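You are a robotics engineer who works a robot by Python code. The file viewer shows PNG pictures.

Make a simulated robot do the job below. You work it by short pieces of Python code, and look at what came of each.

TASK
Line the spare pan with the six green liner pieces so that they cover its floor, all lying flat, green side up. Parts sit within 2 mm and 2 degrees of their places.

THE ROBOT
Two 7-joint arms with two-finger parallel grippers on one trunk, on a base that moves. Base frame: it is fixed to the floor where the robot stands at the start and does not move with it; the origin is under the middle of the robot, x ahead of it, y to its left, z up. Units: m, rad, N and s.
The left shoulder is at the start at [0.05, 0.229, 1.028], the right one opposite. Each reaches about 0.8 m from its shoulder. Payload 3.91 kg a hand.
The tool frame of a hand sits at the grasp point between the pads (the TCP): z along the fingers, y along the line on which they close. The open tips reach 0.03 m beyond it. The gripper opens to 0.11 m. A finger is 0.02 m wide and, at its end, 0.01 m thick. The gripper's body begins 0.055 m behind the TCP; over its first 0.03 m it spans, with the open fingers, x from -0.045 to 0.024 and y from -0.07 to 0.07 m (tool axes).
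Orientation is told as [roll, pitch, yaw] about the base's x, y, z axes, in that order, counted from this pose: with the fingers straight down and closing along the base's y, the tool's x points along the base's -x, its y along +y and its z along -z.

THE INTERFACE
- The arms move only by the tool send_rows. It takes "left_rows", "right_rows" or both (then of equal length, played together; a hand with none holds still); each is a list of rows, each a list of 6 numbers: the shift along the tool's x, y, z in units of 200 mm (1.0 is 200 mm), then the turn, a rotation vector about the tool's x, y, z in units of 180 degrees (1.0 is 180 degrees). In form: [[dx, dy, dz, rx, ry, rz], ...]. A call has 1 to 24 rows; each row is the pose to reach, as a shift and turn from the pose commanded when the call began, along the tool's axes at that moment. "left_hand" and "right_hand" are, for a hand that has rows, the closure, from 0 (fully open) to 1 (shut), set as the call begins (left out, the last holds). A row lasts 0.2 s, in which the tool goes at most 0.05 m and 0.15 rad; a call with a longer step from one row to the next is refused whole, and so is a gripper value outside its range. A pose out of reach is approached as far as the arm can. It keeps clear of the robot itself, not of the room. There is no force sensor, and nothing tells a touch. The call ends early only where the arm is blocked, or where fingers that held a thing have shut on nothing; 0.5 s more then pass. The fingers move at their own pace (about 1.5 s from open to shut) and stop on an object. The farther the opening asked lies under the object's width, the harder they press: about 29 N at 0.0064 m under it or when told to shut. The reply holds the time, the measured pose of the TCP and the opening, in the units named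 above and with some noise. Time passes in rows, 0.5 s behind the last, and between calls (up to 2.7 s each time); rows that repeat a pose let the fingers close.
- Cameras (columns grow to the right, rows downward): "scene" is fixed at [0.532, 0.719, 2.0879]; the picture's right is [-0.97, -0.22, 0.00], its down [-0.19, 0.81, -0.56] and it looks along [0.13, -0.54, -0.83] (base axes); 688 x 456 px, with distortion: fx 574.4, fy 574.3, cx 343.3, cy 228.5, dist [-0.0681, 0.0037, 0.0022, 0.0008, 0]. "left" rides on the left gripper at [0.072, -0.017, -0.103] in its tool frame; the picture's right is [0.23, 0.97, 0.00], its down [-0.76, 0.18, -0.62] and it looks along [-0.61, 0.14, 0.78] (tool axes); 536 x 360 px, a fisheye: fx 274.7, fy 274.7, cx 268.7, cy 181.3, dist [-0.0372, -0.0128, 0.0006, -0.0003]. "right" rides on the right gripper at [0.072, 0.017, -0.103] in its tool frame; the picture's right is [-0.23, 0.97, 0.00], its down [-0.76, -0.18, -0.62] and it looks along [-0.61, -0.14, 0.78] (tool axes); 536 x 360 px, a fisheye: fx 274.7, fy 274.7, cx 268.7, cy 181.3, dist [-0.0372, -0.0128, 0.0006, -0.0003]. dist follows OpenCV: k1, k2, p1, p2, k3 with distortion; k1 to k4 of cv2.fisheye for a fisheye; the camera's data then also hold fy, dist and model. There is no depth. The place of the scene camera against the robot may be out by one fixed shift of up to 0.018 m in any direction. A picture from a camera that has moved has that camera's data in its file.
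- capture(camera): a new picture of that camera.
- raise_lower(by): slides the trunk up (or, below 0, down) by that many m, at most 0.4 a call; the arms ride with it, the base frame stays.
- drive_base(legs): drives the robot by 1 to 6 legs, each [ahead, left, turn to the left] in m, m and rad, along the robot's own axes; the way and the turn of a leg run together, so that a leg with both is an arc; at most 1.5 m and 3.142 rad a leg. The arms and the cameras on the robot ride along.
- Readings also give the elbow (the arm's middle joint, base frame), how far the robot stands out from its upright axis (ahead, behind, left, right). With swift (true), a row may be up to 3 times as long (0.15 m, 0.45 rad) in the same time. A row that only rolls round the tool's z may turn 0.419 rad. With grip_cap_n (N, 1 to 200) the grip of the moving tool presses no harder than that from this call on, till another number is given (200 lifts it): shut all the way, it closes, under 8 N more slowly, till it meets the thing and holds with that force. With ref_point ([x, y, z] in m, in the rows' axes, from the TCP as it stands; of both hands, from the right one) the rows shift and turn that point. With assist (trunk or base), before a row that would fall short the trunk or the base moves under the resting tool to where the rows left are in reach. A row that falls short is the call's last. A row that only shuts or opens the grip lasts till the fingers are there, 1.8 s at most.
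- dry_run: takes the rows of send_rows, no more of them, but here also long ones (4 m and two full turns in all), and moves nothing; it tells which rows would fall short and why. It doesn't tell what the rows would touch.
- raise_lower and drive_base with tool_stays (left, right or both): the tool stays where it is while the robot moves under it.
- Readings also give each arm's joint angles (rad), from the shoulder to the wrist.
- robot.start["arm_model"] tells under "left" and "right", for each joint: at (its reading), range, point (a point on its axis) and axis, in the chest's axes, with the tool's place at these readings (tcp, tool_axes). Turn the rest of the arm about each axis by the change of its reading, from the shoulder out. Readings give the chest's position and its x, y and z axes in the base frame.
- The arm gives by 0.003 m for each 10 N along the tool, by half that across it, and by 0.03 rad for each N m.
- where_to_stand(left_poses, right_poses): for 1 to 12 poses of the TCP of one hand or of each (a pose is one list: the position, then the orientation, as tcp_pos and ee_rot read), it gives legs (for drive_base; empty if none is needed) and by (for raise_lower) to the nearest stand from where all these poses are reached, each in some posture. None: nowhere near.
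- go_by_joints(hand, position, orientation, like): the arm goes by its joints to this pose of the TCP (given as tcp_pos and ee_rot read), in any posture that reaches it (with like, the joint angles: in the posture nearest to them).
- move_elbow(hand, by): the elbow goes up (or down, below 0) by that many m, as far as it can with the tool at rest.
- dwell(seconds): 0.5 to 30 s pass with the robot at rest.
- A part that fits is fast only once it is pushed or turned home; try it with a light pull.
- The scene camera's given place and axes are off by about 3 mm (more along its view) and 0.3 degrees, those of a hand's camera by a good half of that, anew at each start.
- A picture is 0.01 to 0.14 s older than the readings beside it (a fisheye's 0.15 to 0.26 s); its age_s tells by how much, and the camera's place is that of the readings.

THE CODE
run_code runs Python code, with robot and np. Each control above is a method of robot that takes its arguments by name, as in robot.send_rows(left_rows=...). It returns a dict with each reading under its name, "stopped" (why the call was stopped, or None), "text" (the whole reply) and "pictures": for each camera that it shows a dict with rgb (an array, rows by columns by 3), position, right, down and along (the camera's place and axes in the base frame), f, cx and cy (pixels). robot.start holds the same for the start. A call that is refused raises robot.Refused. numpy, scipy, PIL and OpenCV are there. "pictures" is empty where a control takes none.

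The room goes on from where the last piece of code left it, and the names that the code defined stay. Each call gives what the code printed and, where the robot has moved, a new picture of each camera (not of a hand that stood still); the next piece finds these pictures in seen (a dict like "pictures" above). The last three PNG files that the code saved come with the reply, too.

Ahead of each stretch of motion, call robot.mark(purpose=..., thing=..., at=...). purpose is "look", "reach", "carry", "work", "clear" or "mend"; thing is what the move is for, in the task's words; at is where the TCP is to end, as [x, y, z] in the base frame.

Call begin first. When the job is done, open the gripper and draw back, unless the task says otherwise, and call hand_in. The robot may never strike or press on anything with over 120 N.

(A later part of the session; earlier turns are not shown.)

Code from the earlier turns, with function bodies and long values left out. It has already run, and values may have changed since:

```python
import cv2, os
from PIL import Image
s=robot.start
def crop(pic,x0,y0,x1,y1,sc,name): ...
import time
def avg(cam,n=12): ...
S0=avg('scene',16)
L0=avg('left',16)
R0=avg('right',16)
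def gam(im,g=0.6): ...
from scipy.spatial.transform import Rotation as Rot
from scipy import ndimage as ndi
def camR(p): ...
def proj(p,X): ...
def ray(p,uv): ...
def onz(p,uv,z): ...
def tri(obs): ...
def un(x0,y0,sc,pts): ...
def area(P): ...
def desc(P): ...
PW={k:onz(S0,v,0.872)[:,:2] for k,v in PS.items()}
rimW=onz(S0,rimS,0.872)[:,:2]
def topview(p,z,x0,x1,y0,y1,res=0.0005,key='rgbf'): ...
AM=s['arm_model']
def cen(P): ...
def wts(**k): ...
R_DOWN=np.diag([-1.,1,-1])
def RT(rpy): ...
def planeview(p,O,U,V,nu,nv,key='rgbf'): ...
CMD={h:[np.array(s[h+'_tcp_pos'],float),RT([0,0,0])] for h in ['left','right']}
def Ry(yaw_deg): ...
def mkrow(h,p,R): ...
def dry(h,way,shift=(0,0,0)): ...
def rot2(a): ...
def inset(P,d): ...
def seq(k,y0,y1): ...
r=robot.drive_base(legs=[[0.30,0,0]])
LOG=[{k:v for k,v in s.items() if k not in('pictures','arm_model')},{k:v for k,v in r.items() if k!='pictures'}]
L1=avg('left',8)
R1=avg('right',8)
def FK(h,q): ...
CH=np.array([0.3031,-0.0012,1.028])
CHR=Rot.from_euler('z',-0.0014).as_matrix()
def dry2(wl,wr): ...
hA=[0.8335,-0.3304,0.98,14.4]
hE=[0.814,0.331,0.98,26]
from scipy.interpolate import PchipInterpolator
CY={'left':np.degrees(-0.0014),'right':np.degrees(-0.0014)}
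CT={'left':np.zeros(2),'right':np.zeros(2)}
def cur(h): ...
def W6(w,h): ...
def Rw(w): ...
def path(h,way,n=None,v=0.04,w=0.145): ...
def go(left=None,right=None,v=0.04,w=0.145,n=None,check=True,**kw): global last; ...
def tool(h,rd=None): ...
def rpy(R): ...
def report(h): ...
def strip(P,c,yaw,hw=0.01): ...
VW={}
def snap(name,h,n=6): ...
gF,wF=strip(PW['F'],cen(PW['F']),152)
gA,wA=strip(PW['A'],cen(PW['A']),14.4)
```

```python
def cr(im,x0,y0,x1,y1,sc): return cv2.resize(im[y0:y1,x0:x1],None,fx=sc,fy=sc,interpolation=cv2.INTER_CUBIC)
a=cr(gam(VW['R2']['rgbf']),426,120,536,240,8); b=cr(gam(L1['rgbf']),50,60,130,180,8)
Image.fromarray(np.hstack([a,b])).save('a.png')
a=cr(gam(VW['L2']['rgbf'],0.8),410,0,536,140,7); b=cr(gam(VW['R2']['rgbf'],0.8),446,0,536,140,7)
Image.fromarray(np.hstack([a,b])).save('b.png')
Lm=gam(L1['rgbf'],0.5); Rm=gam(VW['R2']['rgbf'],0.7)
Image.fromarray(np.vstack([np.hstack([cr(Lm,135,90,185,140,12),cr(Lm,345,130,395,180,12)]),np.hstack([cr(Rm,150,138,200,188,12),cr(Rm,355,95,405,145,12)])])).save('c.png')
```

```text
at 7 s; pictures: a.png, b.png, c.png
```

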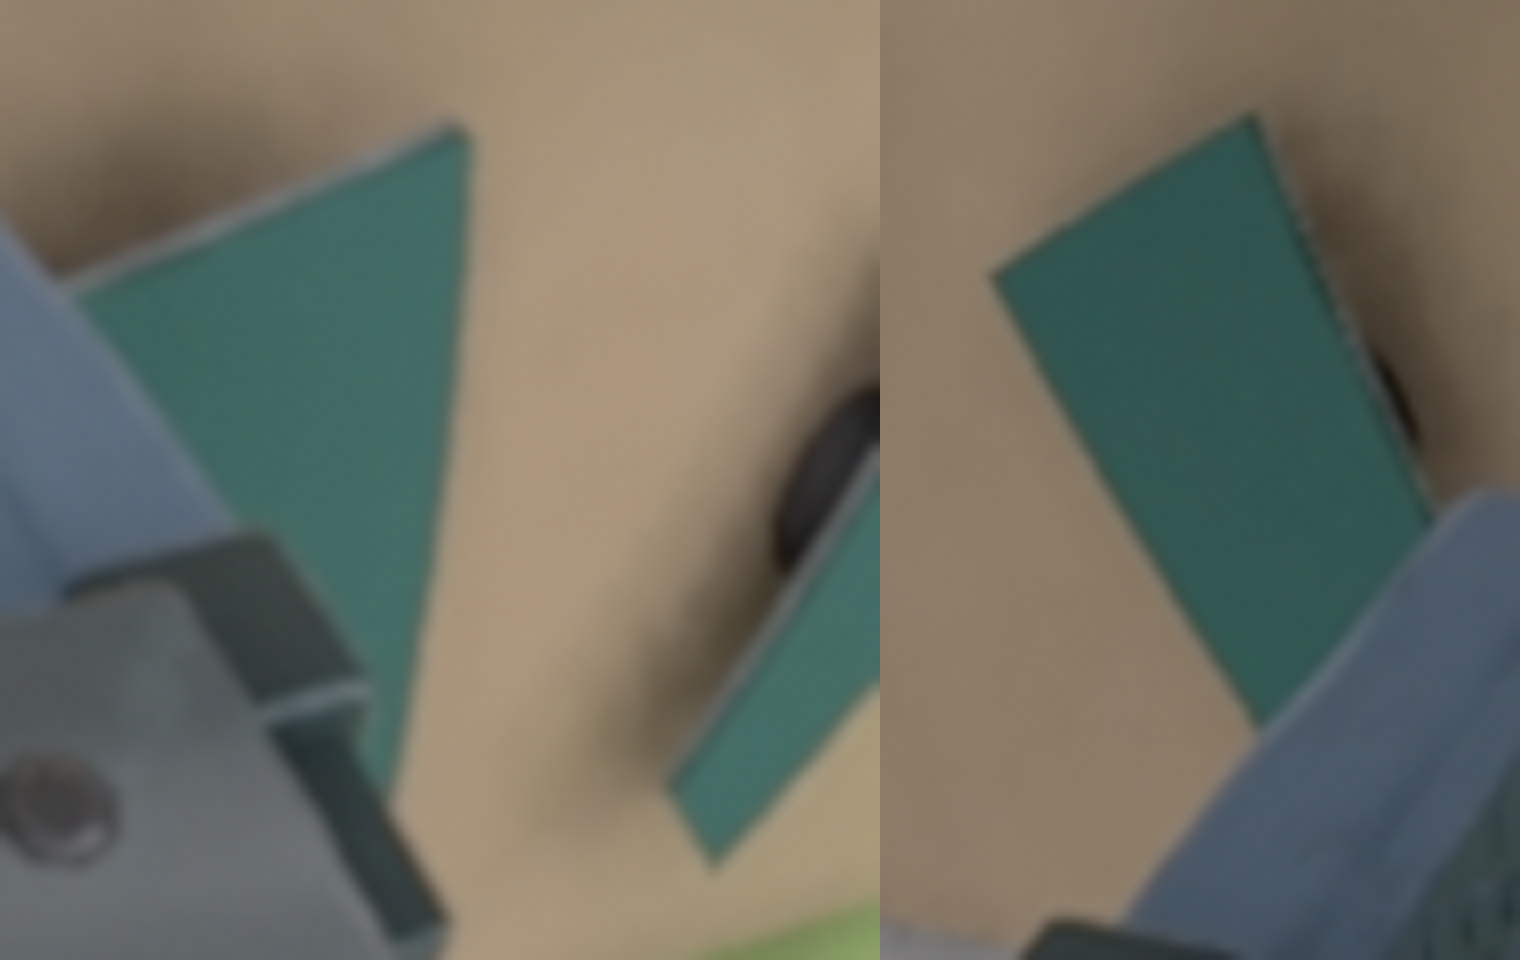

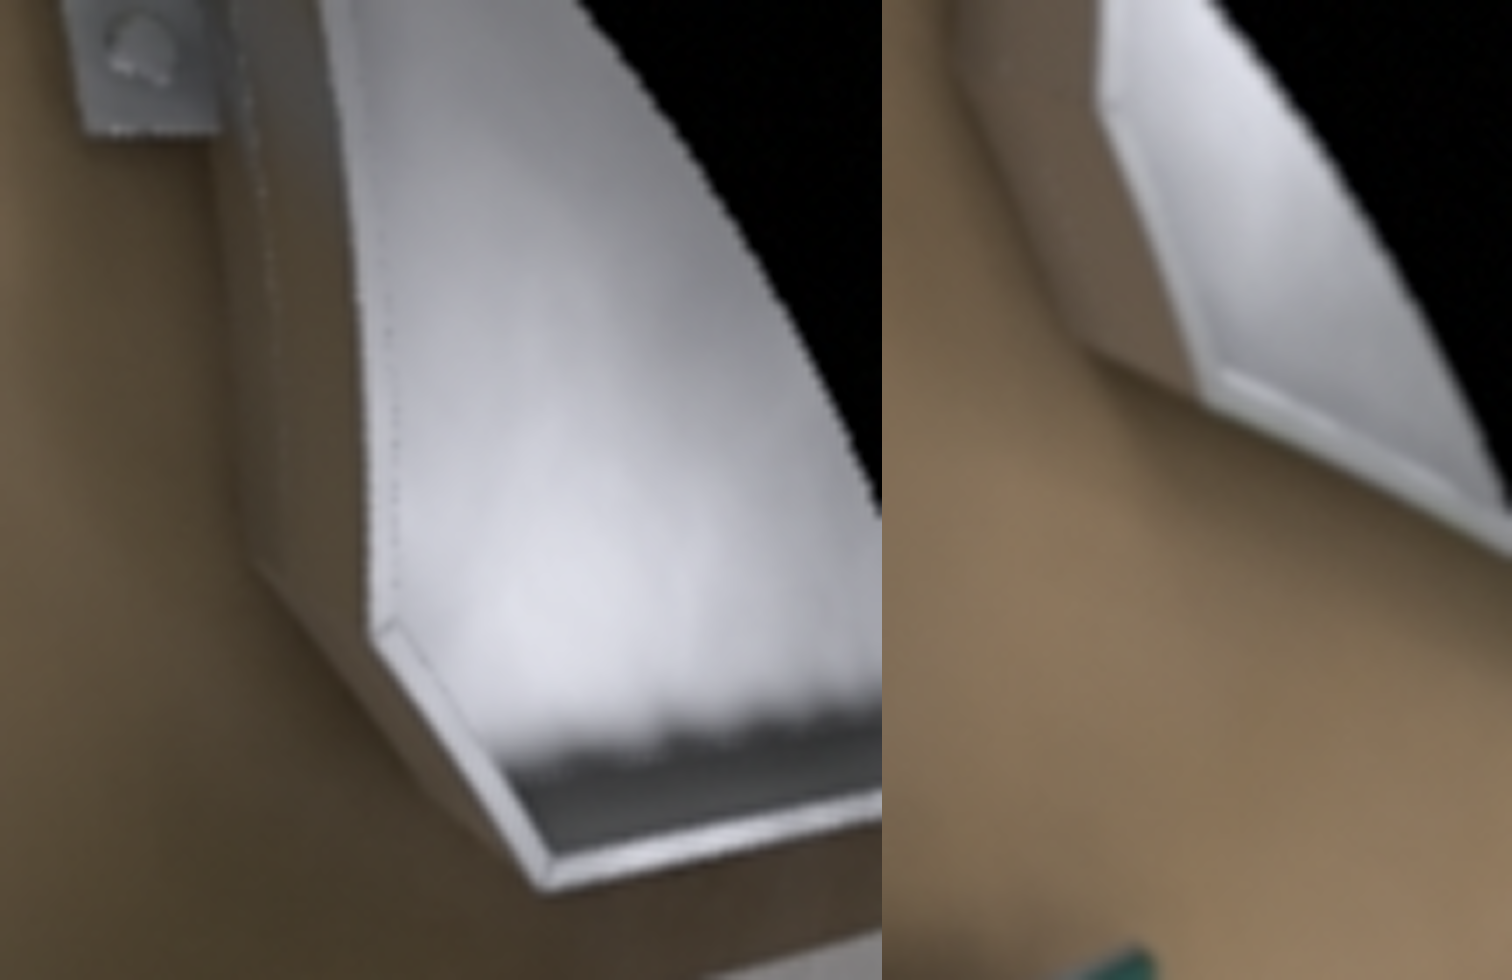

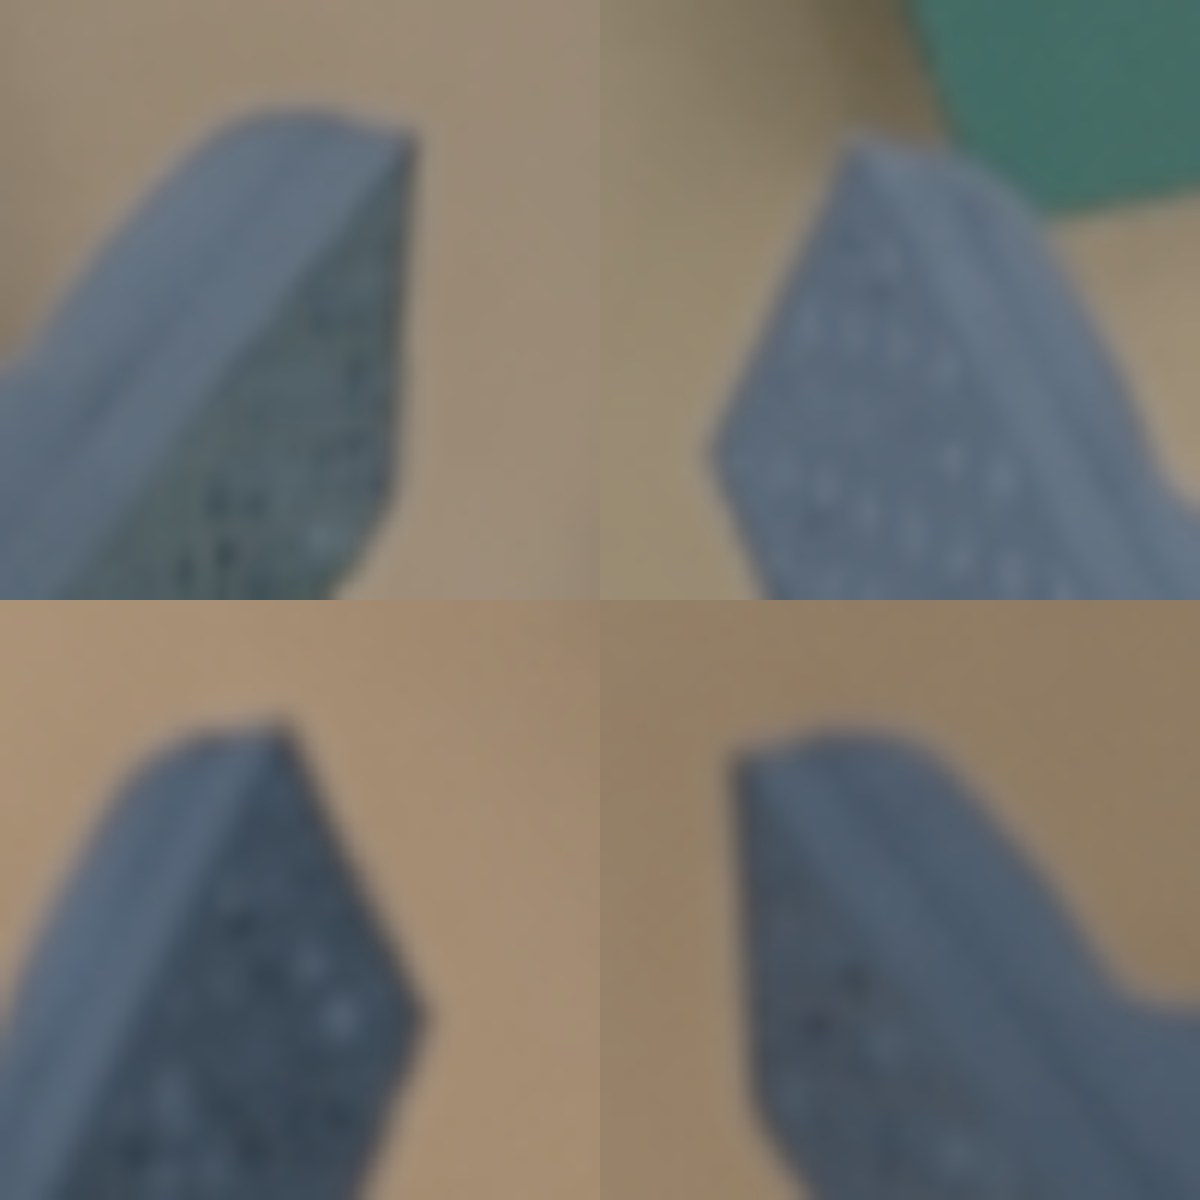

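```python
for n,p,h,rd in [('L0',L0,'left',LOG[0]),('R0',R0,'right',LOG[0]),('L1',L1,'left',LOG[1]),('R1',R1,'right',LOG[1])]:
    p['h']=h;p['rd']=rd;VW[n]=p
S0['h']='scene';VW['S0']=S0
def orth(M): u,_,vt=np.linalg.svd(M); return u@vt
Mn=orth(np.array([[0.2285,-0.7615,-0.6066],[0.9735,0.1787,0.1424],[0,-0.6231,0.7822]]))
Mr=orth(np.diag([1,-1,1])@Mn@np.diag([-1,1,1]))
MOUNT={'left':(np.array([0.072,-0.017,-0.103]),Mn),'right':(np.array([0.072,0.017,-0.103]),Mr)}
PAR={};PRI={}
def addp(k,v,sd): PAR[k]=np.array(v,float).ravel().copy(); PRI[k]=(PAR[k].copy(),np.broadcast_to(np.array(sd,float),PAR[k].shape).copy())
def rv(v): return cv2.Rodrigues(np.array(v,float))[0]
addp('m_left',np.zeros(6),[.002]*3+[.0035]*3);addp('m_right',np.zeros(6),[.002]*3+[.0035]*3);addp('m_scene',np.zeros(6),[.012]*3+[.006]*3)
addp('o_left',np.zeros(6),[.0007]*3+[.0015]*3);addp('o_right',np.zeros(6),[.0007]*3+[.0015]*3)
addp('base0',[-0.0002-CH[0],0.0001-CH[1],0],[.0007,.0007,.0001])
for h in ['left','right','scene']: addp('b_'+h,[0],.15)
addp('pad',[0.01,0.03,0.0],[.001,.0007,.0003]); addp('screw',[0.024,0.0255,0.046,-0.064],[.002,.003,.003,.003])
addp('ztop',[0.873],.01); addp('tg',[0.0015],.001)
SH0={k:cen(PW[k]) for k in PW}
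for k in PW: addp('sh'+k,PW[k]-SH0[k],.02)
addp('rim',rimW,.02); addp('zrim',[0.875],.01); addp('wall',[0.004],.002); addp('zfloor',[0.852],.01)
def regview(n,sd=(.0003,.001)):
    v=VW[n]
    if v['h']!='scene': v['T']=tool(v['h'],v['rd']); addp('v'+n,np.zeros(6),[sd[0]]*3+[sd[1]]*3)
for n in VW: regview(n)
def vtool(n,P=None):
    P=P or PAR; v=VW[n]; p,R=v['T']; d=P['v'+n]+P['o_'+v['h']]
    p=p+d[:3]
    if n in('L0','R0'): p=p+P['base0']
    return p,rv(d[3:])@R
def vcam(n,P=None):
    P=P or PAR; v=VW[n]; h=v['h']; m=P['m_'+h]
    if h=='scene': return v['position']+m[:3],rv(m[3:])@SCR
    p,R=vtool(n,P); return p+R@(MOUNT[h][0]+m[:3]),R@rv(m[3:])@MOUNT[h][1]
SCR=camR(S0)
def cam(n):
    c,R=vcam(n); q=dict(VW[n]); q['position']=c;q['right'],q['down'],q['along']=R.T; return q
def cray(n,uv): return ray(VW[n],uv)@camR(VW[n])
def hitbox(o,d,lo,hi):
    t1=(np.array(lo)-o)/d;t2=(np.array(hi)-o)/d
    return (np.minimum(t1,t2).max(1)<np.maximum(t1,t2).min(1))&(np.maximum(t1,t2).min(1)>0)
def vmask(n):
    v=VW[n]; H,W=v['rgb'].shape[:2]
    if v['h']=='scene': m=np.ones((H,W),bool)
    else:
        uu,vv=np.meshgrid(np.arange(W),np.arange(H)); h=v['h']; mm=PAR['m_'+h]
        d=cray(n,np.stack([uu.ravel(),vv.ravel()],1))@(rv(mm[3:])@MOUNT[h][1]).T; o=MOUNT[h][0]+mm[:3]; w=v['rd'][h+'_gripper_width']/2
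        b=hitbox(o,d,[-.045,-.062,-.2],[.025,.062,-.0545])|hitbox(o,d,[-.045,-.075,-.2],[.02,.075,-.062])
        for sg in(-1,1):
            for th,z1,hx in[(.0105,.0305,.0105),(.0148,.001,.0115),(.0155,-.042,.0155)]:
                y=sorted([sg*w,sg*(w+th)]); b|=hitbox(o,d,[-hx,y[0],-.07],[hx,y[1],z1])
        m=(~b).reshape(H,W)&(np.hypot(uu-v['cx'],vv-v['cy'])<276)
    m[:1]=0;m[-1:]=0;m[:,:1]=0;m[:,-1:]=0
    v['dist_ok']=ndi.distance_transform_edt(m)
def shape(k,P=None): return (P or PAR)['sh'+k].reshape(-1,2)
def piece3(k,st,P=None):
    P=P or PAR; S=shape(k,P); S=np.c_[S,np.zeros(len(S))]
    if st=='0': return S+np.r_[SH0[k],P['ztop'][0]]
    q=P['p'+k+st]
    if len(q)==3: return S@rv([0,0,q[2]]).T+[q[0],q[1],P['zlay'][0]]
    return S@(rv([q[4],q[5],0])@rv([0,0,q[2]])).T+[q[0],q[1],q[3]]
def sample(im,xy): return np.stack([ndi.map_coordinates(im[...,c],[xy[...,1],xy[...,0]],order=1,mode='nearest') for c in range(3)],-1)
def isgreen(c): return (c[1]>1.45*c[0]+1)&(c[1]>0.95*c[2])
def profiles(n,A,B,nout,rng,step=6,margin=4):
    q=cam(n); t=np.linspace(0,1,400); X=A+t[:,None]*(B-A); uv=proj(q,X); L=np.r_[0,np.cumsum(np.linalg.norm(np.diff(uv,axis=0),axis=1))]
    if L[-1]<2*margin+1: return
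    k=max(1,int((L[-1]-2*margin)/step)); seg=(L[-1]-2*margin)/k; H,W=q['rgb'].shape[:2]
    ss=np.arange(-rng-4,rng+4.01,0.1)
    for l in margin+seg*(np.arange(k)+.5):
        x=A+np.interp(l,L,t)*(B-A); u=proj(q,np.array([x,x+(B-A)*1e-3,x+nout*1e-4]))
        if not(0<=u[0,0]<W-1 and 0<=u[0,1]<H-1) or VW[n]['dist_ok'][int(u[0,1]+.5),int(u[0,0]+.5)]<5.5: continue
        e=u[1]-u[0];e/=np.linalg.norm(e); nn=np.array([-e[1],e[0]]); nn*=np.sign(nn@(u[2]-u[0]))
        g=u[0]+ss[:,None,None]*nn+np.linspace(-seg/2,seg/2,9)[None,:,None]*e
        yield x,u[0],nn,ss,sample(q['rgbf'],g).mean(1)
def cross(ss,y,rng,sg,hw=25):
    g=sg*ndi.gaussian_filter1d(y,6,order=1); g[np.abs(ss)>rng]=-1e9; i=g.argmax()
    if abs(ss[i])>rng-0.15: return None
    a,b=y[i-hw],y[i+hw]
    if sg*(b-a)<=0: return None
    f=(y[i-hw:i+hw+1]-a)/(b-a); j=np.where((f[:-1]<.5)&(f[1:]>=.5))[0]; j=j[np.argmin(abs(j-hw))]
    return ss[i-hw+j]+0.1*(.5-f[j])/(f[j+1]-f[j]),i,abs(b-a)
OBS={}
def outn(V,i):
    e=V[(i+1)%len(V)]-V[i]; nn=np.array([-e[1],e[0],0]); return nn/np.linalg.norm(nn)   # clockwise polygons
def meas_piece(n,k,st,rng=3,skip=(),filt=None):
    V=piece3(k,st); c,_=vcam(n); E=[];U=[];SD=[];F=[]
    for i in range(len(V)):
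        if i in skip: continue
        no=outn(V,i); dv=c-V[i]; facing=dv@no/abs(dv[2])
        for x,u,nn,ss,pr in profiles(n,V[i],V[(i+1)%len(V)],no,rng,margin=3):
            if filt is not None and not filt(x,i): continue
            r_=cross(ss,pr@[.6,.3,.1],rng,1,hw=20)
            if r_ is None or r_[2]<8 or not isgreen(pr[r_[1]-30]) or isgreen(pr[r_[1]+30]): continue
            E.append(i);U.append(u+nn*r_[0]);F.append(facing>0);SD.append(0.7 if facing>0.05 else 0.2)
    if E: OBS[n,k]=dict(t='piece',n=n,k=k,st=st,e=np.array(E),uv=np.array(U),r=cray(n,U),sd=np.array(SD),f=np.array(F))
    else: OBS.pop((n,k),None)
def rim3(which,P=None):
    P=P or PAR; V=P['rim'].reshape(-1,2)
    if which!='out': V=inset(V,P['wall'][0])
    return np.c_[V,np.full(8,P['zfloor'][0] if which=='floor' else P['zrim'][0])]
def meas_rim(n,rng=3,skip=(),filt=None):
    V=rim3('out');E=[];U=[];SD=[];c,_=vcam(n)
    for i in range(8):
        if i in skip: continue
        for x,u,nn,ss,pr in profiles(n,V[i],V[(i+1)%8],outn(V,i),rng):
            if filt is not None and not filt(x,i): continue
            r_=cross(ss,pr@[.1,.3,.6],rng,-1,hw=17)
            if r_ is None or r_[2]<12: continue
            o=pr[r_[1]+35]
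            if o[0]<1.1*o[2]: continue
            E.append(i);U.append(u+nn*r_[0]);SD.append(0.35 if VW[n]['h']!='scene' else 0.6)
    if E: OBS[n,'rim']=dict(t='rim',w='out',n=n,e=np.array(E),uv=np.array(U),r=cray(n,U),sd=np.array(SD))
    else: OBS.pop((n,'rim'),None)
def res(o,P):
    if o['t']=='fn': return o['fn'](P)
    n=o['n'];h=VW[n]['h'];f=VW[n]['f']
    if o['t']=='tool':
        m=P['m_'+h]; X=o['X'](P); d=(X-MOUNT[h][0]-m[:3])@(rv(m[3:])@MOUNT[h][1]); d/=np.linalg.norm(d,axis=1)[:,None]
        return ((d-o['r'])*f/o['sd']).ravel()
    c,R=vcam(n,P)
    V=piece3(o['k'],o['st'],P) if o['t']=='piece' else rim3(o['w'],P)
    A=V[o['e']]-c;B=V[(o['e']+1)%len(V)]-c; b=0
    if o['t']=='piece':
        dz=o['f']*P['tg'][0];A[:,2]-=dz;B[:,2]-=dz; b=P['b_'+h][0]
    elif o['w']=='out': b=P['br_'+h][0]
    N=np.cross(A,B);N/=np.linalg.norm(N,axis=1)[:,None]
    return (-((o['r']@R.T)*N).sum(1)*f-b)/o['sd']
for h in ['left','right','scene']: addp('br_'+h,[0],.2)
class Rec(dict):
    def __getitem__(s_,k): s_.used.add(k); return dict.__getitem__(s_,k)
def solve(free=None,obs=None,it=5,verbose=False):
    global COV,IDX
    obs=list(OBS) if obs is None else obs
    free=list(PAR) if free is None else free; IDX={};N=0
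    for k in free: IDX[k]=slice(N,N+len(PAR[k]));N+=len(PAR[k])
    for _ in range(it):
        H=np.zeros((N,N));g=np.zeros(N)
        for k in free:
            i=np.arange(N)[IDX[k]];H[i,i]+=1/PRI[k][1]**2;g[i]+=(PAR[k]-PRI[k][0])/PRI[k][1]**2
        for key in obs:
            o=OBS[key];Q=Rec(PAR);Q.used=set();r0=res(o,Q);J=[];ii=[]
            for k in Q.used:
                if k not in IDX: continue
                for j in range(len(PAR[k])):
                    PAR[k][j]+=1e-6;J.append((res(o,PAR)-r0)/1e-6);PAR[k][j]-=1e-6;ii.append(IDX[k].start+j)
            if not ii: continue
            J=np.array(J).T;w=1/(1+(r0/2.)**2) if o['t']!='fn' else np.ones(len(r0))
            H[np.ix_(ii,ii)]+=J.T@(J*w[:,None]);g[ii]+=J.T@(w*r0)
        d=-np.linalg.solve(H,g)
        for k in free: PAR[k]+=d[IDX[k]]
    COV=np.linalg.inv(H)
    if verbose: print({key:(len(res(OBS[key],PAR)),round(float(np.sqrt(np.mean(res(OBS[key],PAR)**2))),1)) for key in obs})
def show(*ks):
    for k in ks: print(k,np.round(PAR[k]*1e3,2),'+-',np.round(np.sqrt(np.diag(COV))[IDX[k]]*1e3,2) if k in IDX else '')
def padX(P,w=0.11):
    a,z,dy=P['pad'];y=w/2+dy; return np.array([[a,-y,z],[-a,-y,z],[a,y,z],[-a,y,z]])
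uvL=np.r_[un(135,90,12,[(419,130),(398,500)]),un(345,130,12,[(245,122),(100,455)])]
uvR=np.r_[un(150,138,12,[(288,108),(435,418)]),un(355,95,12,[(125,150),(152,510)])]
OBS['L1','pad']=dict(t='tool',n='L1',X=padX,r=cray('L1',uvL),sd=0.4);OBS['R2','pad']=dict(t='tool',n='R2',X=padX,r=cray('R2',uvR),sd=0.4)
def blob(im,u,r=13):
    g=im.mean(2);u=np.array(u,float)
    for _ in range(4):
        yy,xx=np.mgrid[int(u[1])-r:int(u[1])+r+1,int(u[0])-r:int(u[0])+r+1];d=np.hypot(xx-u[0],yy-u[1]);p=g[yy,xx]
        ring=(d>r-2)&(d<=r);c=np.linalg.lstsq(np.c_[xx[ring],yy[ring],np.ones(ring.sum())],p[ring],rcond=None)[0]
        m=ndi.binary_fill_holes(ndi.binary_closing((p<0.85*(c[0]*xx+c[1]*yy+c[2]))&(d<r-1),iterations=1))
        hull=cv2.convexHull(np.c_[xx[m],yy[m]].astype(np.int32));M=cv2.moments(hull);u=np.array([M['m10'],M['m01']])/M['m00']
    return u
scL=np.array([blob(L0['rgbf'],u,r_) for u,r_ in[((97,213),12),((177,232),14),((382,259),12),((435,261),9)]])
scR=np.array([blob(R0['rgbf'],u,r_) for u,r_ in[((111,267),9),((163,265),12),((356,240),14),((433,221),12)]]);print(scL,scR)
def scX(P): x,a,b,z=P['screw']; return np.array([[x,-b,z],[x,-a,z],[x,a,z],[x,b,z]])
OBS['L0','screw']=dict(t='tool',n='L0',X=scX,r=cray('L0',scL),sd=0.7);OBS['R0','screw']=dict(t='tool',n='R0',X=scX,r=cray('R0',scR),sd=0.7)
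solve(verbose=True);show('m_left','m_right','pad','screw')
t=time.time()
for n in VW: vmask(n)
for rng in[9,4,2.5]:
    for n in VW:
        for k in PW: meas_piece(n,k,'0',rng)
        meas_rim(n,rng)
    solve(verbose=rng<3,it=6)
show('m_left','m_right','m_scene','o_left','o_right','base0','pad','screw','ztop','zrim','tg','b_left','b_right','b_scene',*['v'+n for n in VW if n!='S0']);print(time.time()-t)
for k in PW: print(k,desc(shape(k)))
print(desc(PAR['rim'].reshape(-1,2)))
```

```text
[[ 96.8275 212.7075]
 [177.3831 231.6654]
 [381.5705 258.9185]
 [435.     261.5521]] [[110.1905 266.629 ]
 [162.6877 264.5605]
 [355.4316 239.2479]
 [432.186  220.7744]]
{('L1', 'pad'): (12, 0.8), ('R2', 'pad'): (12, 0.4), ('L0', 'screw'): (12, 0.3), ('R0', 'screw'): (12, 0.2)}
m_left [-2.4   1.28  2.15 -1.39 -0.56  0.59] +- [0.48 0.36 0.81 1.9  2.63 2.  ]
m_right [ 1.83 -0.78  0.62 -4.18  1.09 -1.51] +- [0.5  0.38 0.82 1.92 2.64 1.96]
pad [ 9.64 29.64  0.21] +- [0.11 0.63 0.26]
screw [ 22.5   25.02  45.57 -63.58] +- [0.68 0.36 0.63 0.84]
{('L1', 'pad'): (12, 0.9), ('R2', 'pad'): (12, 0.5), ('L0', 'screw'): (12, 0.2), ('R0', 'screw'): (12, 0.2), ('L2', 'F'): (77, 0.5), ('L2', 'rim'): (23, 0.3), ('R2', 'A'): (72, 0.5), ('R2', 'C'): (7, 0.2), ('R2', 'D'): (1, 5.5), ('R2', 'rim'): (9, 1.4), ('L0', 'A'): (3, 0.5), ('L0', 'B'): (7, 0.6), ('L0', 'F'): (27, 0.4), ('L0', 'rim'): (53, 0.4), ('R0', 'B'): (6, 0.5), ('R0', 'F'): (10, 0.4), ('R0', 'rim'): (13, 0.3), ('L1', 'A'): (3, 0.6), ('L1', 'C'): (16, 0.3), ('L1', 'D'): (41, 0.3), ('L1', 'E'): (23, 0.4), ('L1', 'rim'): (30, 0.3), ('R1', 'A'): (10, 0.8), ('R1', 'B'): (33, 1.0), ('R1', 'C'): (9, 0.5), ('R1', 'E'): (12, 0.6), ('R1', 'F'): (2, 0.7), ('R1', 'rim'): (49, 0.6), ('S0', 'A'): (10, 1.0), ('S0', 'B'): (13, 0.4), ('S0', 'C'): (16, 0.3),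 ('S0', 'D'): (23, 0.5), ('S0', 'E'): (21, 0.5), ('S0', 'F'): (24, 0.4), ('S0', 'rim'): (41, 0.4)}
m_left [-1.91  1.63  1.82  0.72 -1.62  2.29] +- [0.36 0.22 0.71 1.   1.53 1.41]
m_right [ 2.28 -0.97  0.39 -6.2  -0.64 -0.84] +- [0.37 0.24 0.72 1.23 1.63 1.36]
m_scene [ 0.86 -4.95 -6.54 -5.13 -3.36 -4.32] +- [2.58 1.96 2.83 1.85 1.85 1.17]
o_left [ 0.11 -0.08  0.27 -1.81 -0.78 -0.6 ] +- [0.57 0.57 0.55 0.97 1.17 1.26]
o_right [-0.16  0.4  -0.3   1.21 -0.04 -1.09] +- [0.57 0.57 0.55 1.19 1.3  1.26]
base0 [-303.48    0.76    0.01] +- [0.47 0.43 0.1 ]
pad [ 9.69 29.77  0.38] +- [0.11 0.62 0.2 ]
screw [ 23.33  24.78  45.17 -64.24] +- [0.48 0.26 0.46 0.74]
ztop [878.66] +- [0.98]
zrim [879.86] +- [0.95]
tg [3.74] +- [0.43]
b_left [17.4] +- [83.39]
b_right [-24.] +- [93.08]
b_scene [139.72] +- [63.89]
vL2 [ 0.12 -0.02 -0.2  -0.25 -0.17 -1.93] +- [0.29 0.27 0.25 0.95 0.98 0.87]
vR2 [ 0.18  0.24  0.    1.12 -0.06 -1.94] +- [0.28 0.28 0.26 0.92 0.97 0.91]
vL0 [ 0.03 -0.06  0.14 -0.27 -0.01  1.  ] +- [0.28 0.28 0.25 0.81 0.9  0.76]
vR0 [-0.06 -0.04 -0.01 -0.36  0.24  0.32] +- [0.28 0.28 0.28 0.79 0.89 0.85]
vL1 [-0.13  0.07  0.11 -0.28 -0.17  0.67] +- [0.27 0.27 0.26 0.81 0.92 0.79]
vR1 [-0.14 -0.13 -0.05 -0.22 -0.19  1.14] +- [0.26 0.26 0.26 0.76 0.85 0.81]
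3.696131944656372
A len [ 96.2  52.9  56.9 145.2  67.3] ang [ 99.6 131.1 138.9  78.   92.5] dir [-153.1  158.   116.9   14.9  -72.6] area -10521
B len [ 13.9 137.7  90.2  66.3  76.6] ang [137.4  96.8  71.3 100.5 134. ] dir [-158.8  118.1    9.3  -70.2 -116.2] area -8529
C len [155.8  81.3 138.5  68.8] ang [ 81.   84.9  89.7 104.4] dir [-148.3  116.6   26.3  -49.3] area -10927
D len [140.3  96.2 152.5  55.4] ang [108.4  83.2  80.5  88. ] dir [ 168.    71.2  -28.4 -120.4] area -10926
E len [ 56.8  78.   46.7 137.6  61.2] ang [105.8 138.9 130.8  73.9  90.7] dir [-137.5 -178.6  132.1   26.   -63.3] area -8372
F len [144.4  64.  103.6  39.1  70.9] ang [ 75.3  95.2 100.  130.  139.5] dir [ 151.7   66.9  -13.1  -63.1 -103.6] area -10718
len [ 43.5 135.   83.  220.   57.7 128.9  87.3 219.7] ang [130.1 139.9 139.7 130.3 131.4 138.7 132.5 137.4] dir [-138.4 -178.5  141.2   91.4   42.8    1.6  -45.9  -88.5] area -67278
at 7 s; pictures: none, as the robot has not moved
```

```python
def sideprof(n,A,B,t0,t1,zs,dirv=(0,0,1)):
    q=cam(n); t=np.linspace(t0,t1,60); X=A+t[None,:,None]*(B-A)+zs[:,None,None]*np.array(dirv)
    uv=proj(q,X.reshape(-1,3)).reshape(len(zs),60,2); return sample(q['rgbf'],uv).mean(1)
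def plots(items,name,cols=3,w=440,h=260):
    rows=(len(items)+cols-1)//cols; im=np.full((rows*h,cols*w,3),255,np.uint8)
    for i,(title,x,y) in enumerate(items):
        ox,oy=(i%cols)*w,(i//cols)*h; y=y.reshape(len(x),-1)
        X=lambda a: ox+15+(a-x[0])/(x[-1]-x[0])*(w-30)
        st=1 if x[-1]-x[0]<16 else (2 if x[-1]-x[0]<34 else 5)
        for g in np.arange(np.ceil(x[0]/st)*st,x[-1]+1e-6,st):
            cv2.line(im,(int(X(g)),oy+15),(int(X(g)),oy+h-20),(120,120,120) if g==0 else(220,220,220),1);cv2.putText(im,'%d'%g,(int(X(g))-8,oy+h-6),0,.33,(0,0,0))
        for c in range(y.shape[1]):
            Y=oy+h-22-(y[:,c]-y.min())/(np.ptp(y)+1e-9)*(h-42)
            cv2.polylines(im,[np.c_[X(x),Y].astype(np.int32)],False,[(220,0,0),(0,150,0),(0,0,220)][c],1,cv2.LINE_AA)
        cv2.putText(im,title+' [%d..%d]'%(y.min(),y.max()),(ox+15,oy+12),0,.42,(0,0,0))
    Image.fromarray(im).save(name)
it=[];zs=np.arange(-.014,.008,.0001)
for n,k,i,t0,t1 in [('R2','C',0,.7,.95),('R2','C',1,.05,.4),('R2','D',0,.05,.5),('L1','C',2,.1,.5),('L0','F',0,.1,.9),('R0','F',0,.1,.9),('L0','B',2,.1,.9),('R1','B',1,.1,.9),('R2','C',0,.1,.4)]:
    V=piece3(k,'0'); it.append(('%s %s%d'%(n,k,i),zs*1e3,sideprof(n,V[i],V[(i+1)%len(V)],t0,t1,zs)))
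plots(it,'a.png')
it=[];V=rim3('out');xs=np.arange(-.012,.006,.0001)
for n,i,t0,t1 in [('L2',5,.05,.4),('L2',4,.5,.9),('L2',3,.7,.95),('L0',4,.1,.9),('L0',3,.1,.9),('L1',7,.2,.8)]:
    it.append(('%s wall%d'%(n,i),xs*1e3,sideprof(n,V[i],V[(i+1)%8],t0,t1,xs,outn(V,i))))
zs=np.arange(-.04,.005,.0001)
for n,i,t0,t1 in [('L2',5,.05,.3),('R2',0,.1,.9),('R2',1,.05,.15)]:
    it.append(('%s outer%d'%(n,i),zs*1e3,sideprof(n,V[i],V[(i+1)%8],t0,t1,zs)))
V=rim3('in')
for n,i,t0,t1 in [('L0',7,.1,.5),('L0',1,.3,.9),('L0',6,.1,.9),('R1',7,.7,.95),('R1',5,.1,.9),('S0',1,.1,.9)]:
    it.append(('%s inner%d'%(n,i),zs*1e3,sideprof(n,V[i],V[(i+1)%8],t0,t1,zs)))
plots(it,'b.png')
def overlay(n,polys,box=None,sc=2,g=0.6):
    q=cam(n);H,W=q['rgb'].shape[:2];x0,y0,x1,y1=box or(0,0,W,H);im=cr(gam(q['rgbf'],g),x0,y0,x1,y1,sc).copy()
    for V,col in polys:
        D=np.concatenate([np.linspace(V[i],V[(i+1)%len(V)],max(3,int(np.linalg.norm(V[i]-V[(i+1)%len(V)])/0.004))) for i in range(len(V))])
        for u in (proj(q,D)-[x0,y0]+.5)*sc-.5: cv2.circle(im,(int(u[0]*16),int(u[1]*16)),12,col,-1,cv2.LINE_AA,4)
    return im
YE=(255,255,0);RE=(255,0,0);CYN=(0,255,255)
pl=[(piece3(k,'0'),YE) for k in PW]+[(rim3('out'),RE)]
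Image.fromarray(np.vstack([overlay('R1',pl,(0,0,536,240),2.5),overlay('R2',pl,(0,0,536,240),2.5)])).save('c.png')
```

```text
at 7 s; pictures: a.png, b.png, c.png
```

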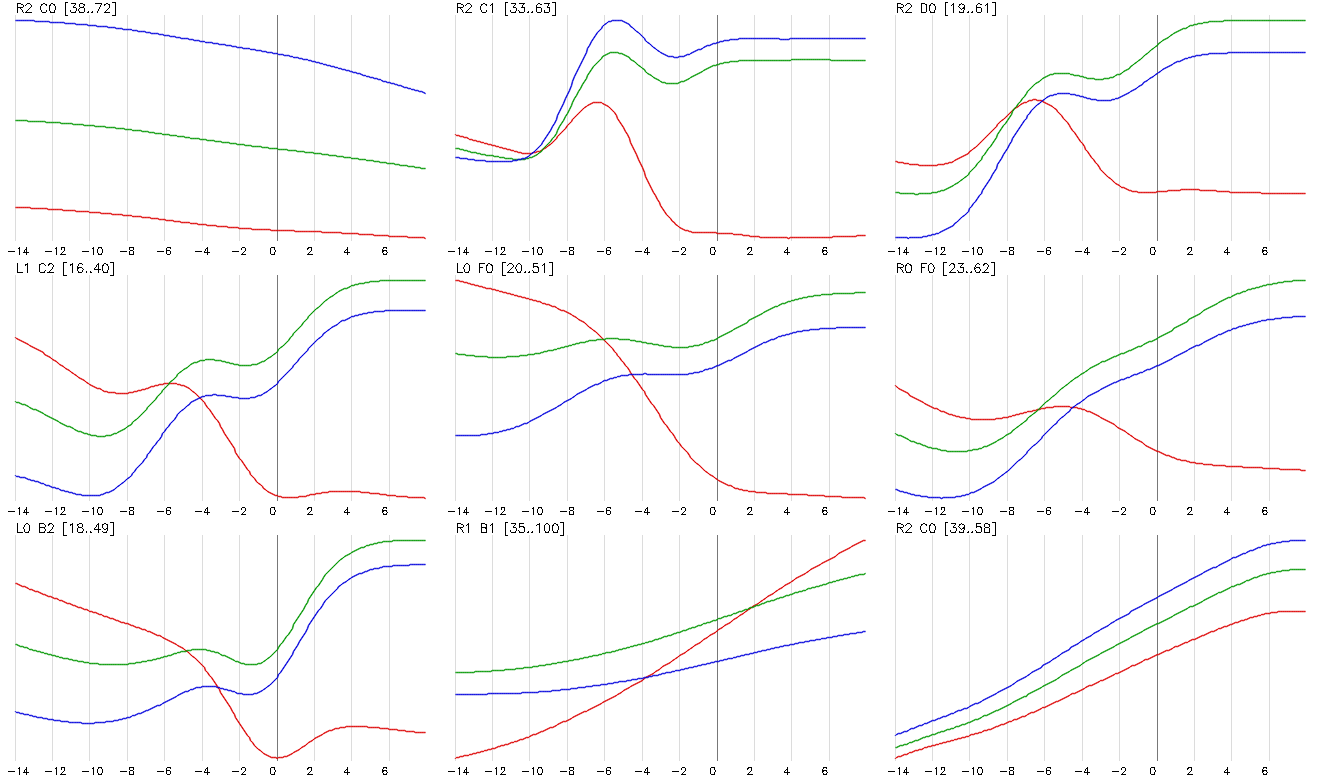

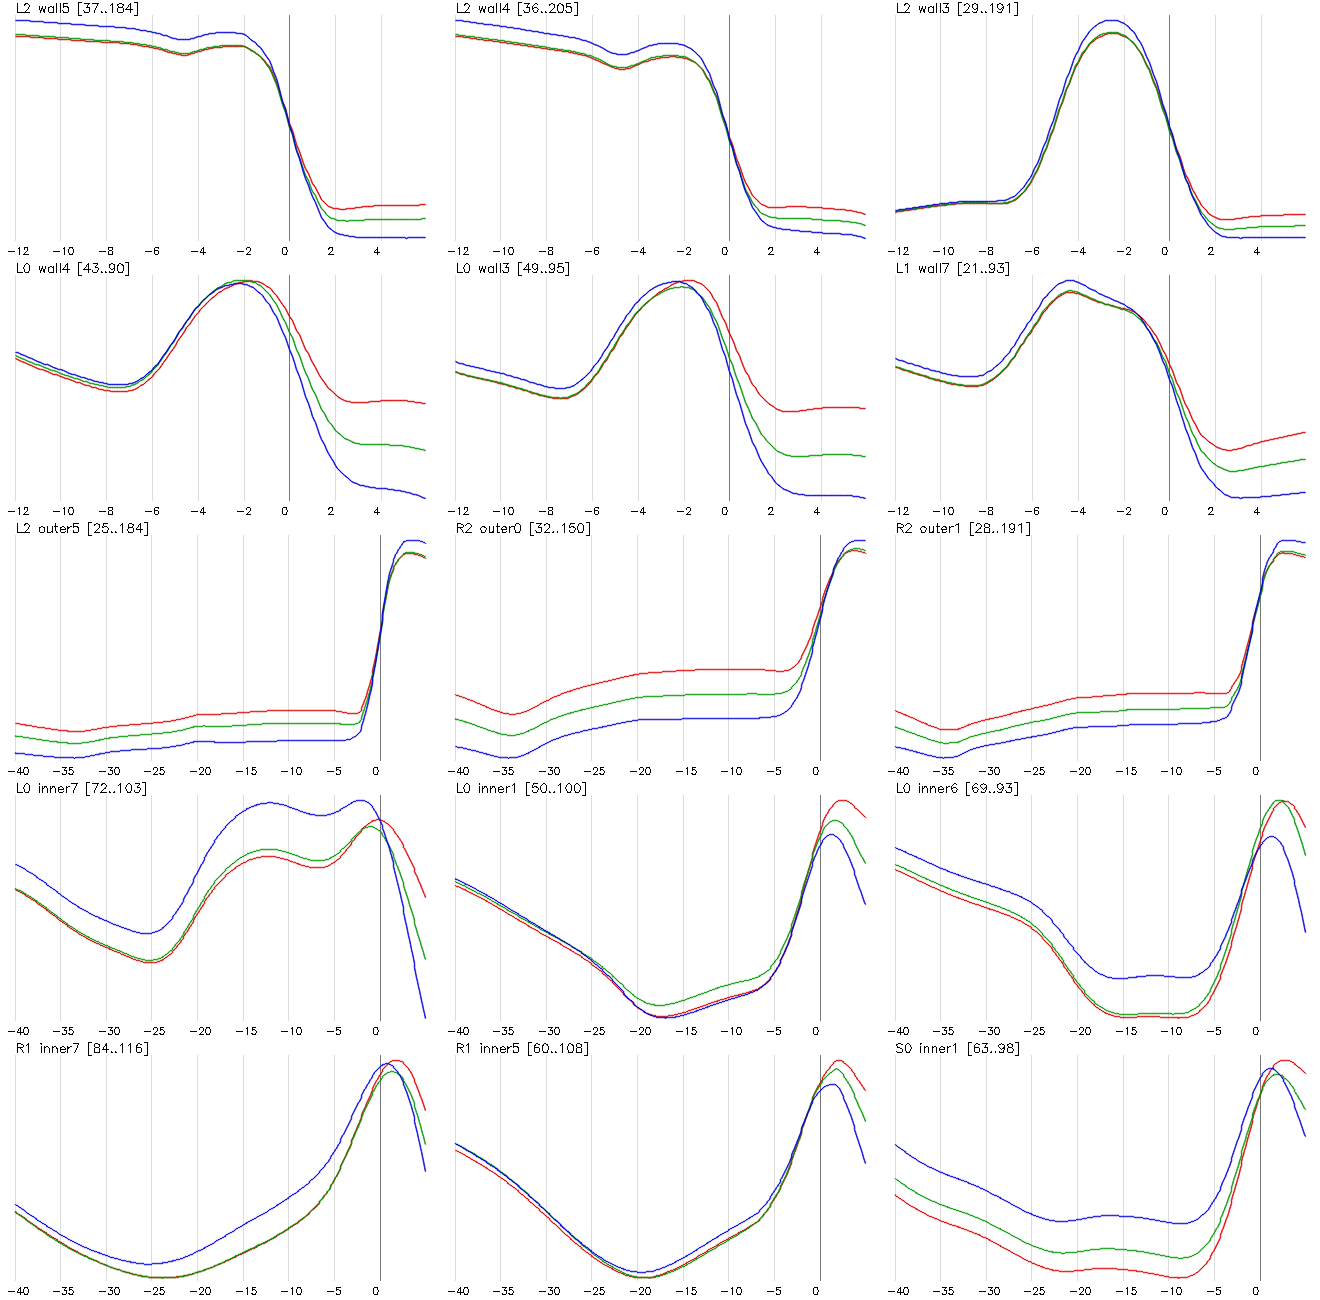

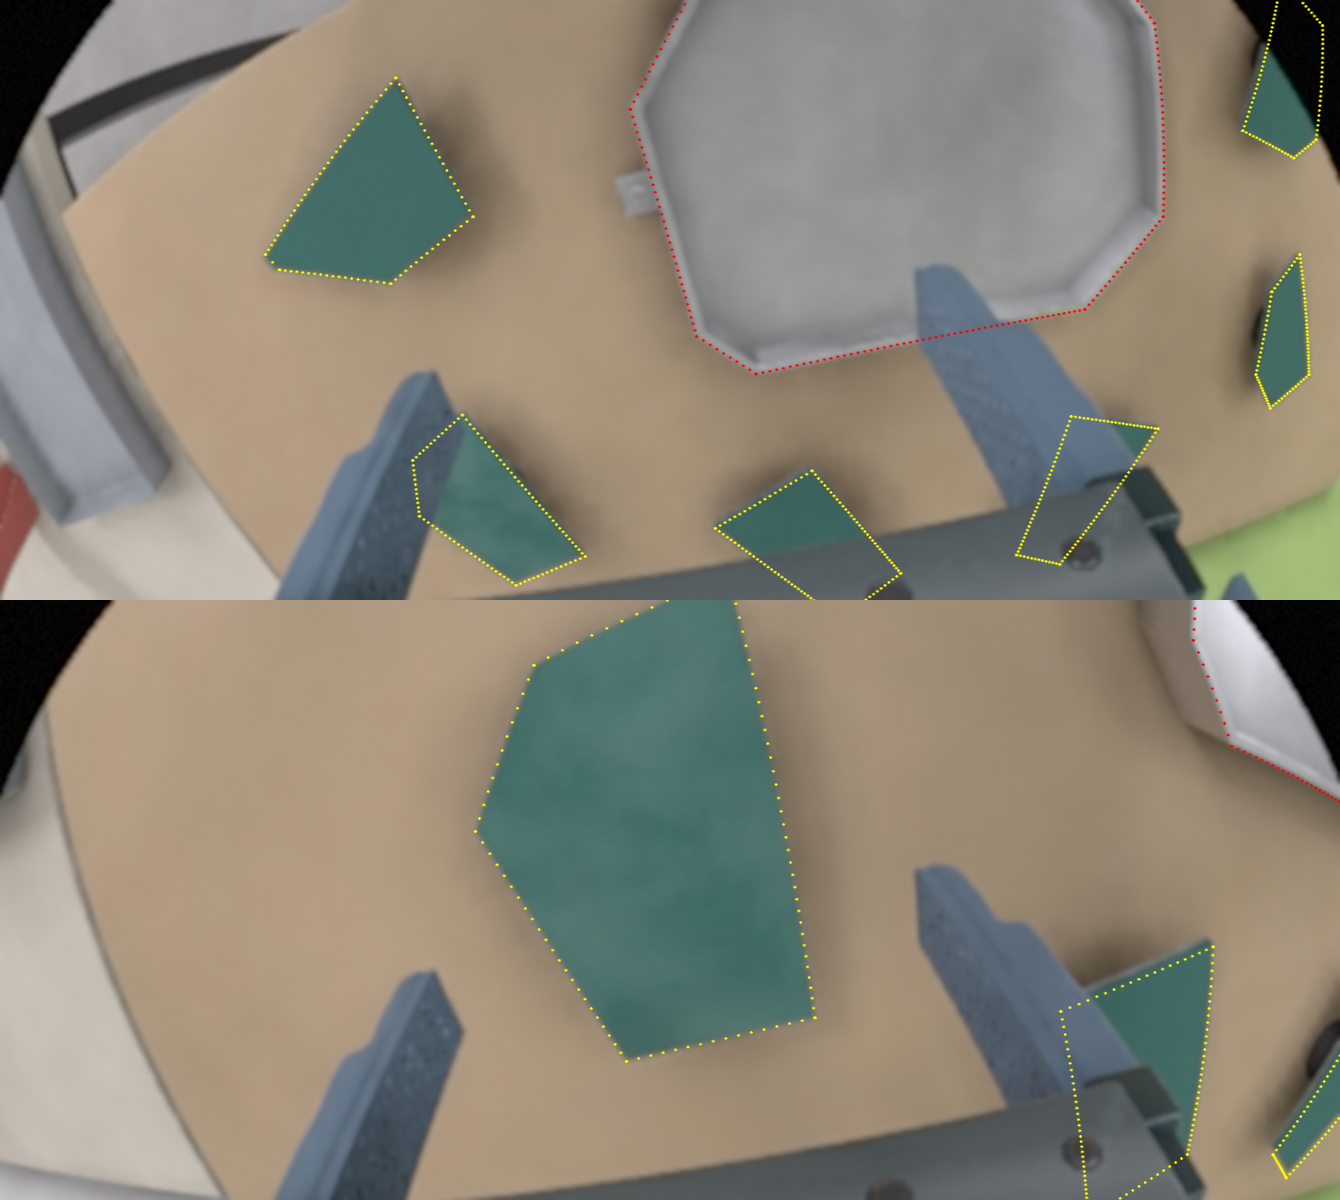

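```python
PAR['wall'][:]=0.005;PRI['wall']=(np.array([0.005]),np.array([0.0002]));PRI['tg']=(np.array([0.004]),np.array([0.0004]))
def view(name,h,n=6,sd=(.0003,.001)):
    snap(name,h,n);regview(name,sd);vmask(name)
view('L2b','left');view('R2b','right')
for a,b,k in[('L2','L2b','F'),('R2','R2b','A')]:
    PAR['v'+b][:]=PAR['v'+a];meas_piece(a,k,'0');meas_piece(b,k,'0')
    print(VW[a]['position'],VW[b]['position'],VW[a]['age_s'],VW[b]['age_s'])
    for n in(a,b):
        o=OBS[n,k];rr=res(o,PAR)*o['sd'];print([round(rr[o['e']==i].mean(),2) for i in range(5)])
    OBS.pop((b,k));PAR.pop('v'+b);VW.pop(b)
for n in['L0','R0','L1','R1','L2','R2']:
    h=VW[n]['h'];p,R=VW[n]['T'];p=p+(PAR['base0'] if n[1]=='0' else 0)
    print(n,(R.T@(VW[n]['position']-p)-MOUNT[h][0])*1e3,Rot.from_matrix(R.T@camR(VW[n])@MOUNT[h][1].T).as_rotvec()*1e3)
solve();show('ztop','zrim')
```

```text
[0.6609 0.291  1.0697] [0.6609 0.291  1.0697] 0.191 0.191
[np.float64(-0.0), np.float64(0.01), np.float64(-0.0), np.float64(0.01), np.float64(0.0)]
[np.float64(-0.0), np.float64(0.01), np.float64(-0.0), np.float64(0.01), np.float64(-0.0)]
[ 0.7621 -0.3336  1.0669] [ 0.7621 -0.3336  1.0669] 0.187 0.187
[np.float64(-0.0), np.float64(-0.0), np.float64(-0.0), np.float64(-0.0), np.float64(0.03)]
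[np.float64(-0.01), np.float64(-0.0), np.float64(0.0), np.float64(0.0), np.float64(0.03)]
L0 [-0.7113  2.0081  0.1918] [ 0.3705 -0.1419  0.3214]
R0 [ 0.126   1.6981 -0.2057] [-0.3158  0.2835  1.412 ]
L1 [-1.342   1.5514 -0.4649] [ 0.8764 -0.7055  2.2352]
R1 [-1.2593  1.2025  0.3546] [-2.4259  1.1783 -2.5833]
L2 [ 0.1058 -1.0991 -1.5233] [ 0.7097 -0.7559  2.1759]
R2 [-2.3249  1.3678 -0.0118] [ 0.507   1.5212 -0.4888]
ztop [878.78] +- [0.98]
zrim [879.85] +- [0.95]
at 7 s; pictures: none, as the robot has not moved
```

```python
def path(h,way,n=None,v=0.04,w=0.145):
    Q=np.array([cur(h)]+[W6(a,h) for a in way])
    cost=lambda D: np.maximum(np.linalg.norm(D[:,:3],axis=1)/v,np.abs(np.radians(D[:,3]))/w)+1e-9
    u=np.r_[0,np.cumsum(cost(np.diff(Q,axis=0)))]
    f=PchipInterpolator(u,Q); uu=np.linspace(0,u[-1],800); D=f(uu); c=np.r_[0,np.cumsum(cost(np.diff(D,axis=0)))]
    if n is None: n=max(3,int(np.ceil(c[-1]+2.25)))
    sp=np.ones(n)
    if n>=5: sp[0]=0.55; sp[-1]=0.04; sp[-2]=0.35; sp[-3]=0.82
    elif n==4: sp[:]=[.7,1,.45,.05]
    elif n==3: sp[:]=[1,.7,.08]
    elif n==2: sp[-1]=0.15
    t=np.cumsum(sp)/sp.sum()*c[-1]
    return f(np.interp(t,c,uu))
def axes(yaw):
    a=np.radians(yaw); return -np.array([np.cos(a),np.sin(a)]),np.array([-np.sin(a),np.cos(a)])
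def edir(V,i,near):
    e=V[(i+1)%len(V)]-V[i]; a=np.degrees(np.arctan2(e[1],e[0])); return (a-near+90)%180-90+near
def grasp(k,edge,near,vertex=None,off=0.005):
    V=piece3(k,'0')[:,:2]; yaw=edir(V,edge,near); ex,ey=axes(yaw); c=cen(V)
    if vertex is not None:
        d=(V[vertex]-c)@ex; c=c+ex*np.sign(d)*max(0,abs(d)-off); print('vertex from centroid',d)
    g,w=strip(V,c,yaw); print(k,g,w,yaw); return g,w,yaw
def grip(h,val,**kw):
    global last
    r=robot.send_rows(**{h+'_rows':[[0.]*6],h+'_hand':float(val)},**kw)
    last={k:x for k,x in r.items() if k!='pictures'}; last['cmd']={h:cur(h) for h in CMD}; LOG.append(last)
    if r['stopped']: print('STOPPED',r['text'])
    report(h)
def mark(p,t,at): robot.mark(purpose=p,thing=t,at=[float(a) for a in at[:3]])
NM={'F':'green liner piece for the far right corner','A':'green liner piece for the near left corner','E':'green liner piece for the near right corner','B':'green liner piece for the far left corner','D':'green liner piece for the far middle','C':'green liner piece for the near middle'}
gF,wF,yF=grasp('F',0,152,3)
zg=PAR['ztop'][0]-0.006+0.030
mark('reach',NM['F'],[*gF,zg])
go(left=[[gF[0]-.0005,gF[1]-.001,zg,yF]],v=0.025)
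view('L3','left');meas_piece('L3','F','0',6);meas_rim('L3',5);solve();meas_piece('L3','F','0');meas_rim('L3');solve()
show('ztop','zrim','vL3','m_left','pad')
def intool(n,X): p,R=vtool(n); return (X-p)@R
print(intool('L3',piece3('F','0'))*1e3)
Image.fromarray(overlay('L3',[(piece3('F','0'),YE),(rim3('out'),RE)],(0,0,536,260),2.5)).save('a.png')
```

```text
vertex from centroid 0.026435689644906477
F [0.608  0.2928] 0.09082261023447304 151.71202197458365
left t 8.0 cmd [  0.6075   0.2918   0.9028 151.712 ] fk-cmd [-0.5  0.2  1.3] [-1.3 -2.8  3.2] read-fk [ 0.8 -0.1 -0.8] [ 0.7 -0.4  0.9] w 0.11 chest [0.3036, -0.0012, 1.0271] q [2.382, 1.354, -2.168, 2.361, -1.319, 1.597, 0.471]
ztop [879.02] +- [0.94]
zrim [880.26] +- [0.92]
vL3 [ 0.32  0.47 -0.03  1.2   0.66  2.21] +- [0.22 0.2  0.2  0.84 0.92 0.77]
m_left [-1.51  1.62  1.65  1.27 -3.35  2.11] +- [0.33 0.21 0.7  0.93 1.37 1.4 ]
pad [ 9.71 29.84  0.52] +- [0.11 0.62 0.19]
[[ 55.0243  45.5621  25.3015]
 [-89.3674  44.5956  25.015 ]
 [-94.7258 -19.1326  24.9733]
 [  5.7169 -45.492   25.1594]
 [ 37.3116 -23.1281  25.2329]]
at 8 s; pictures: scene, left, a.png
```

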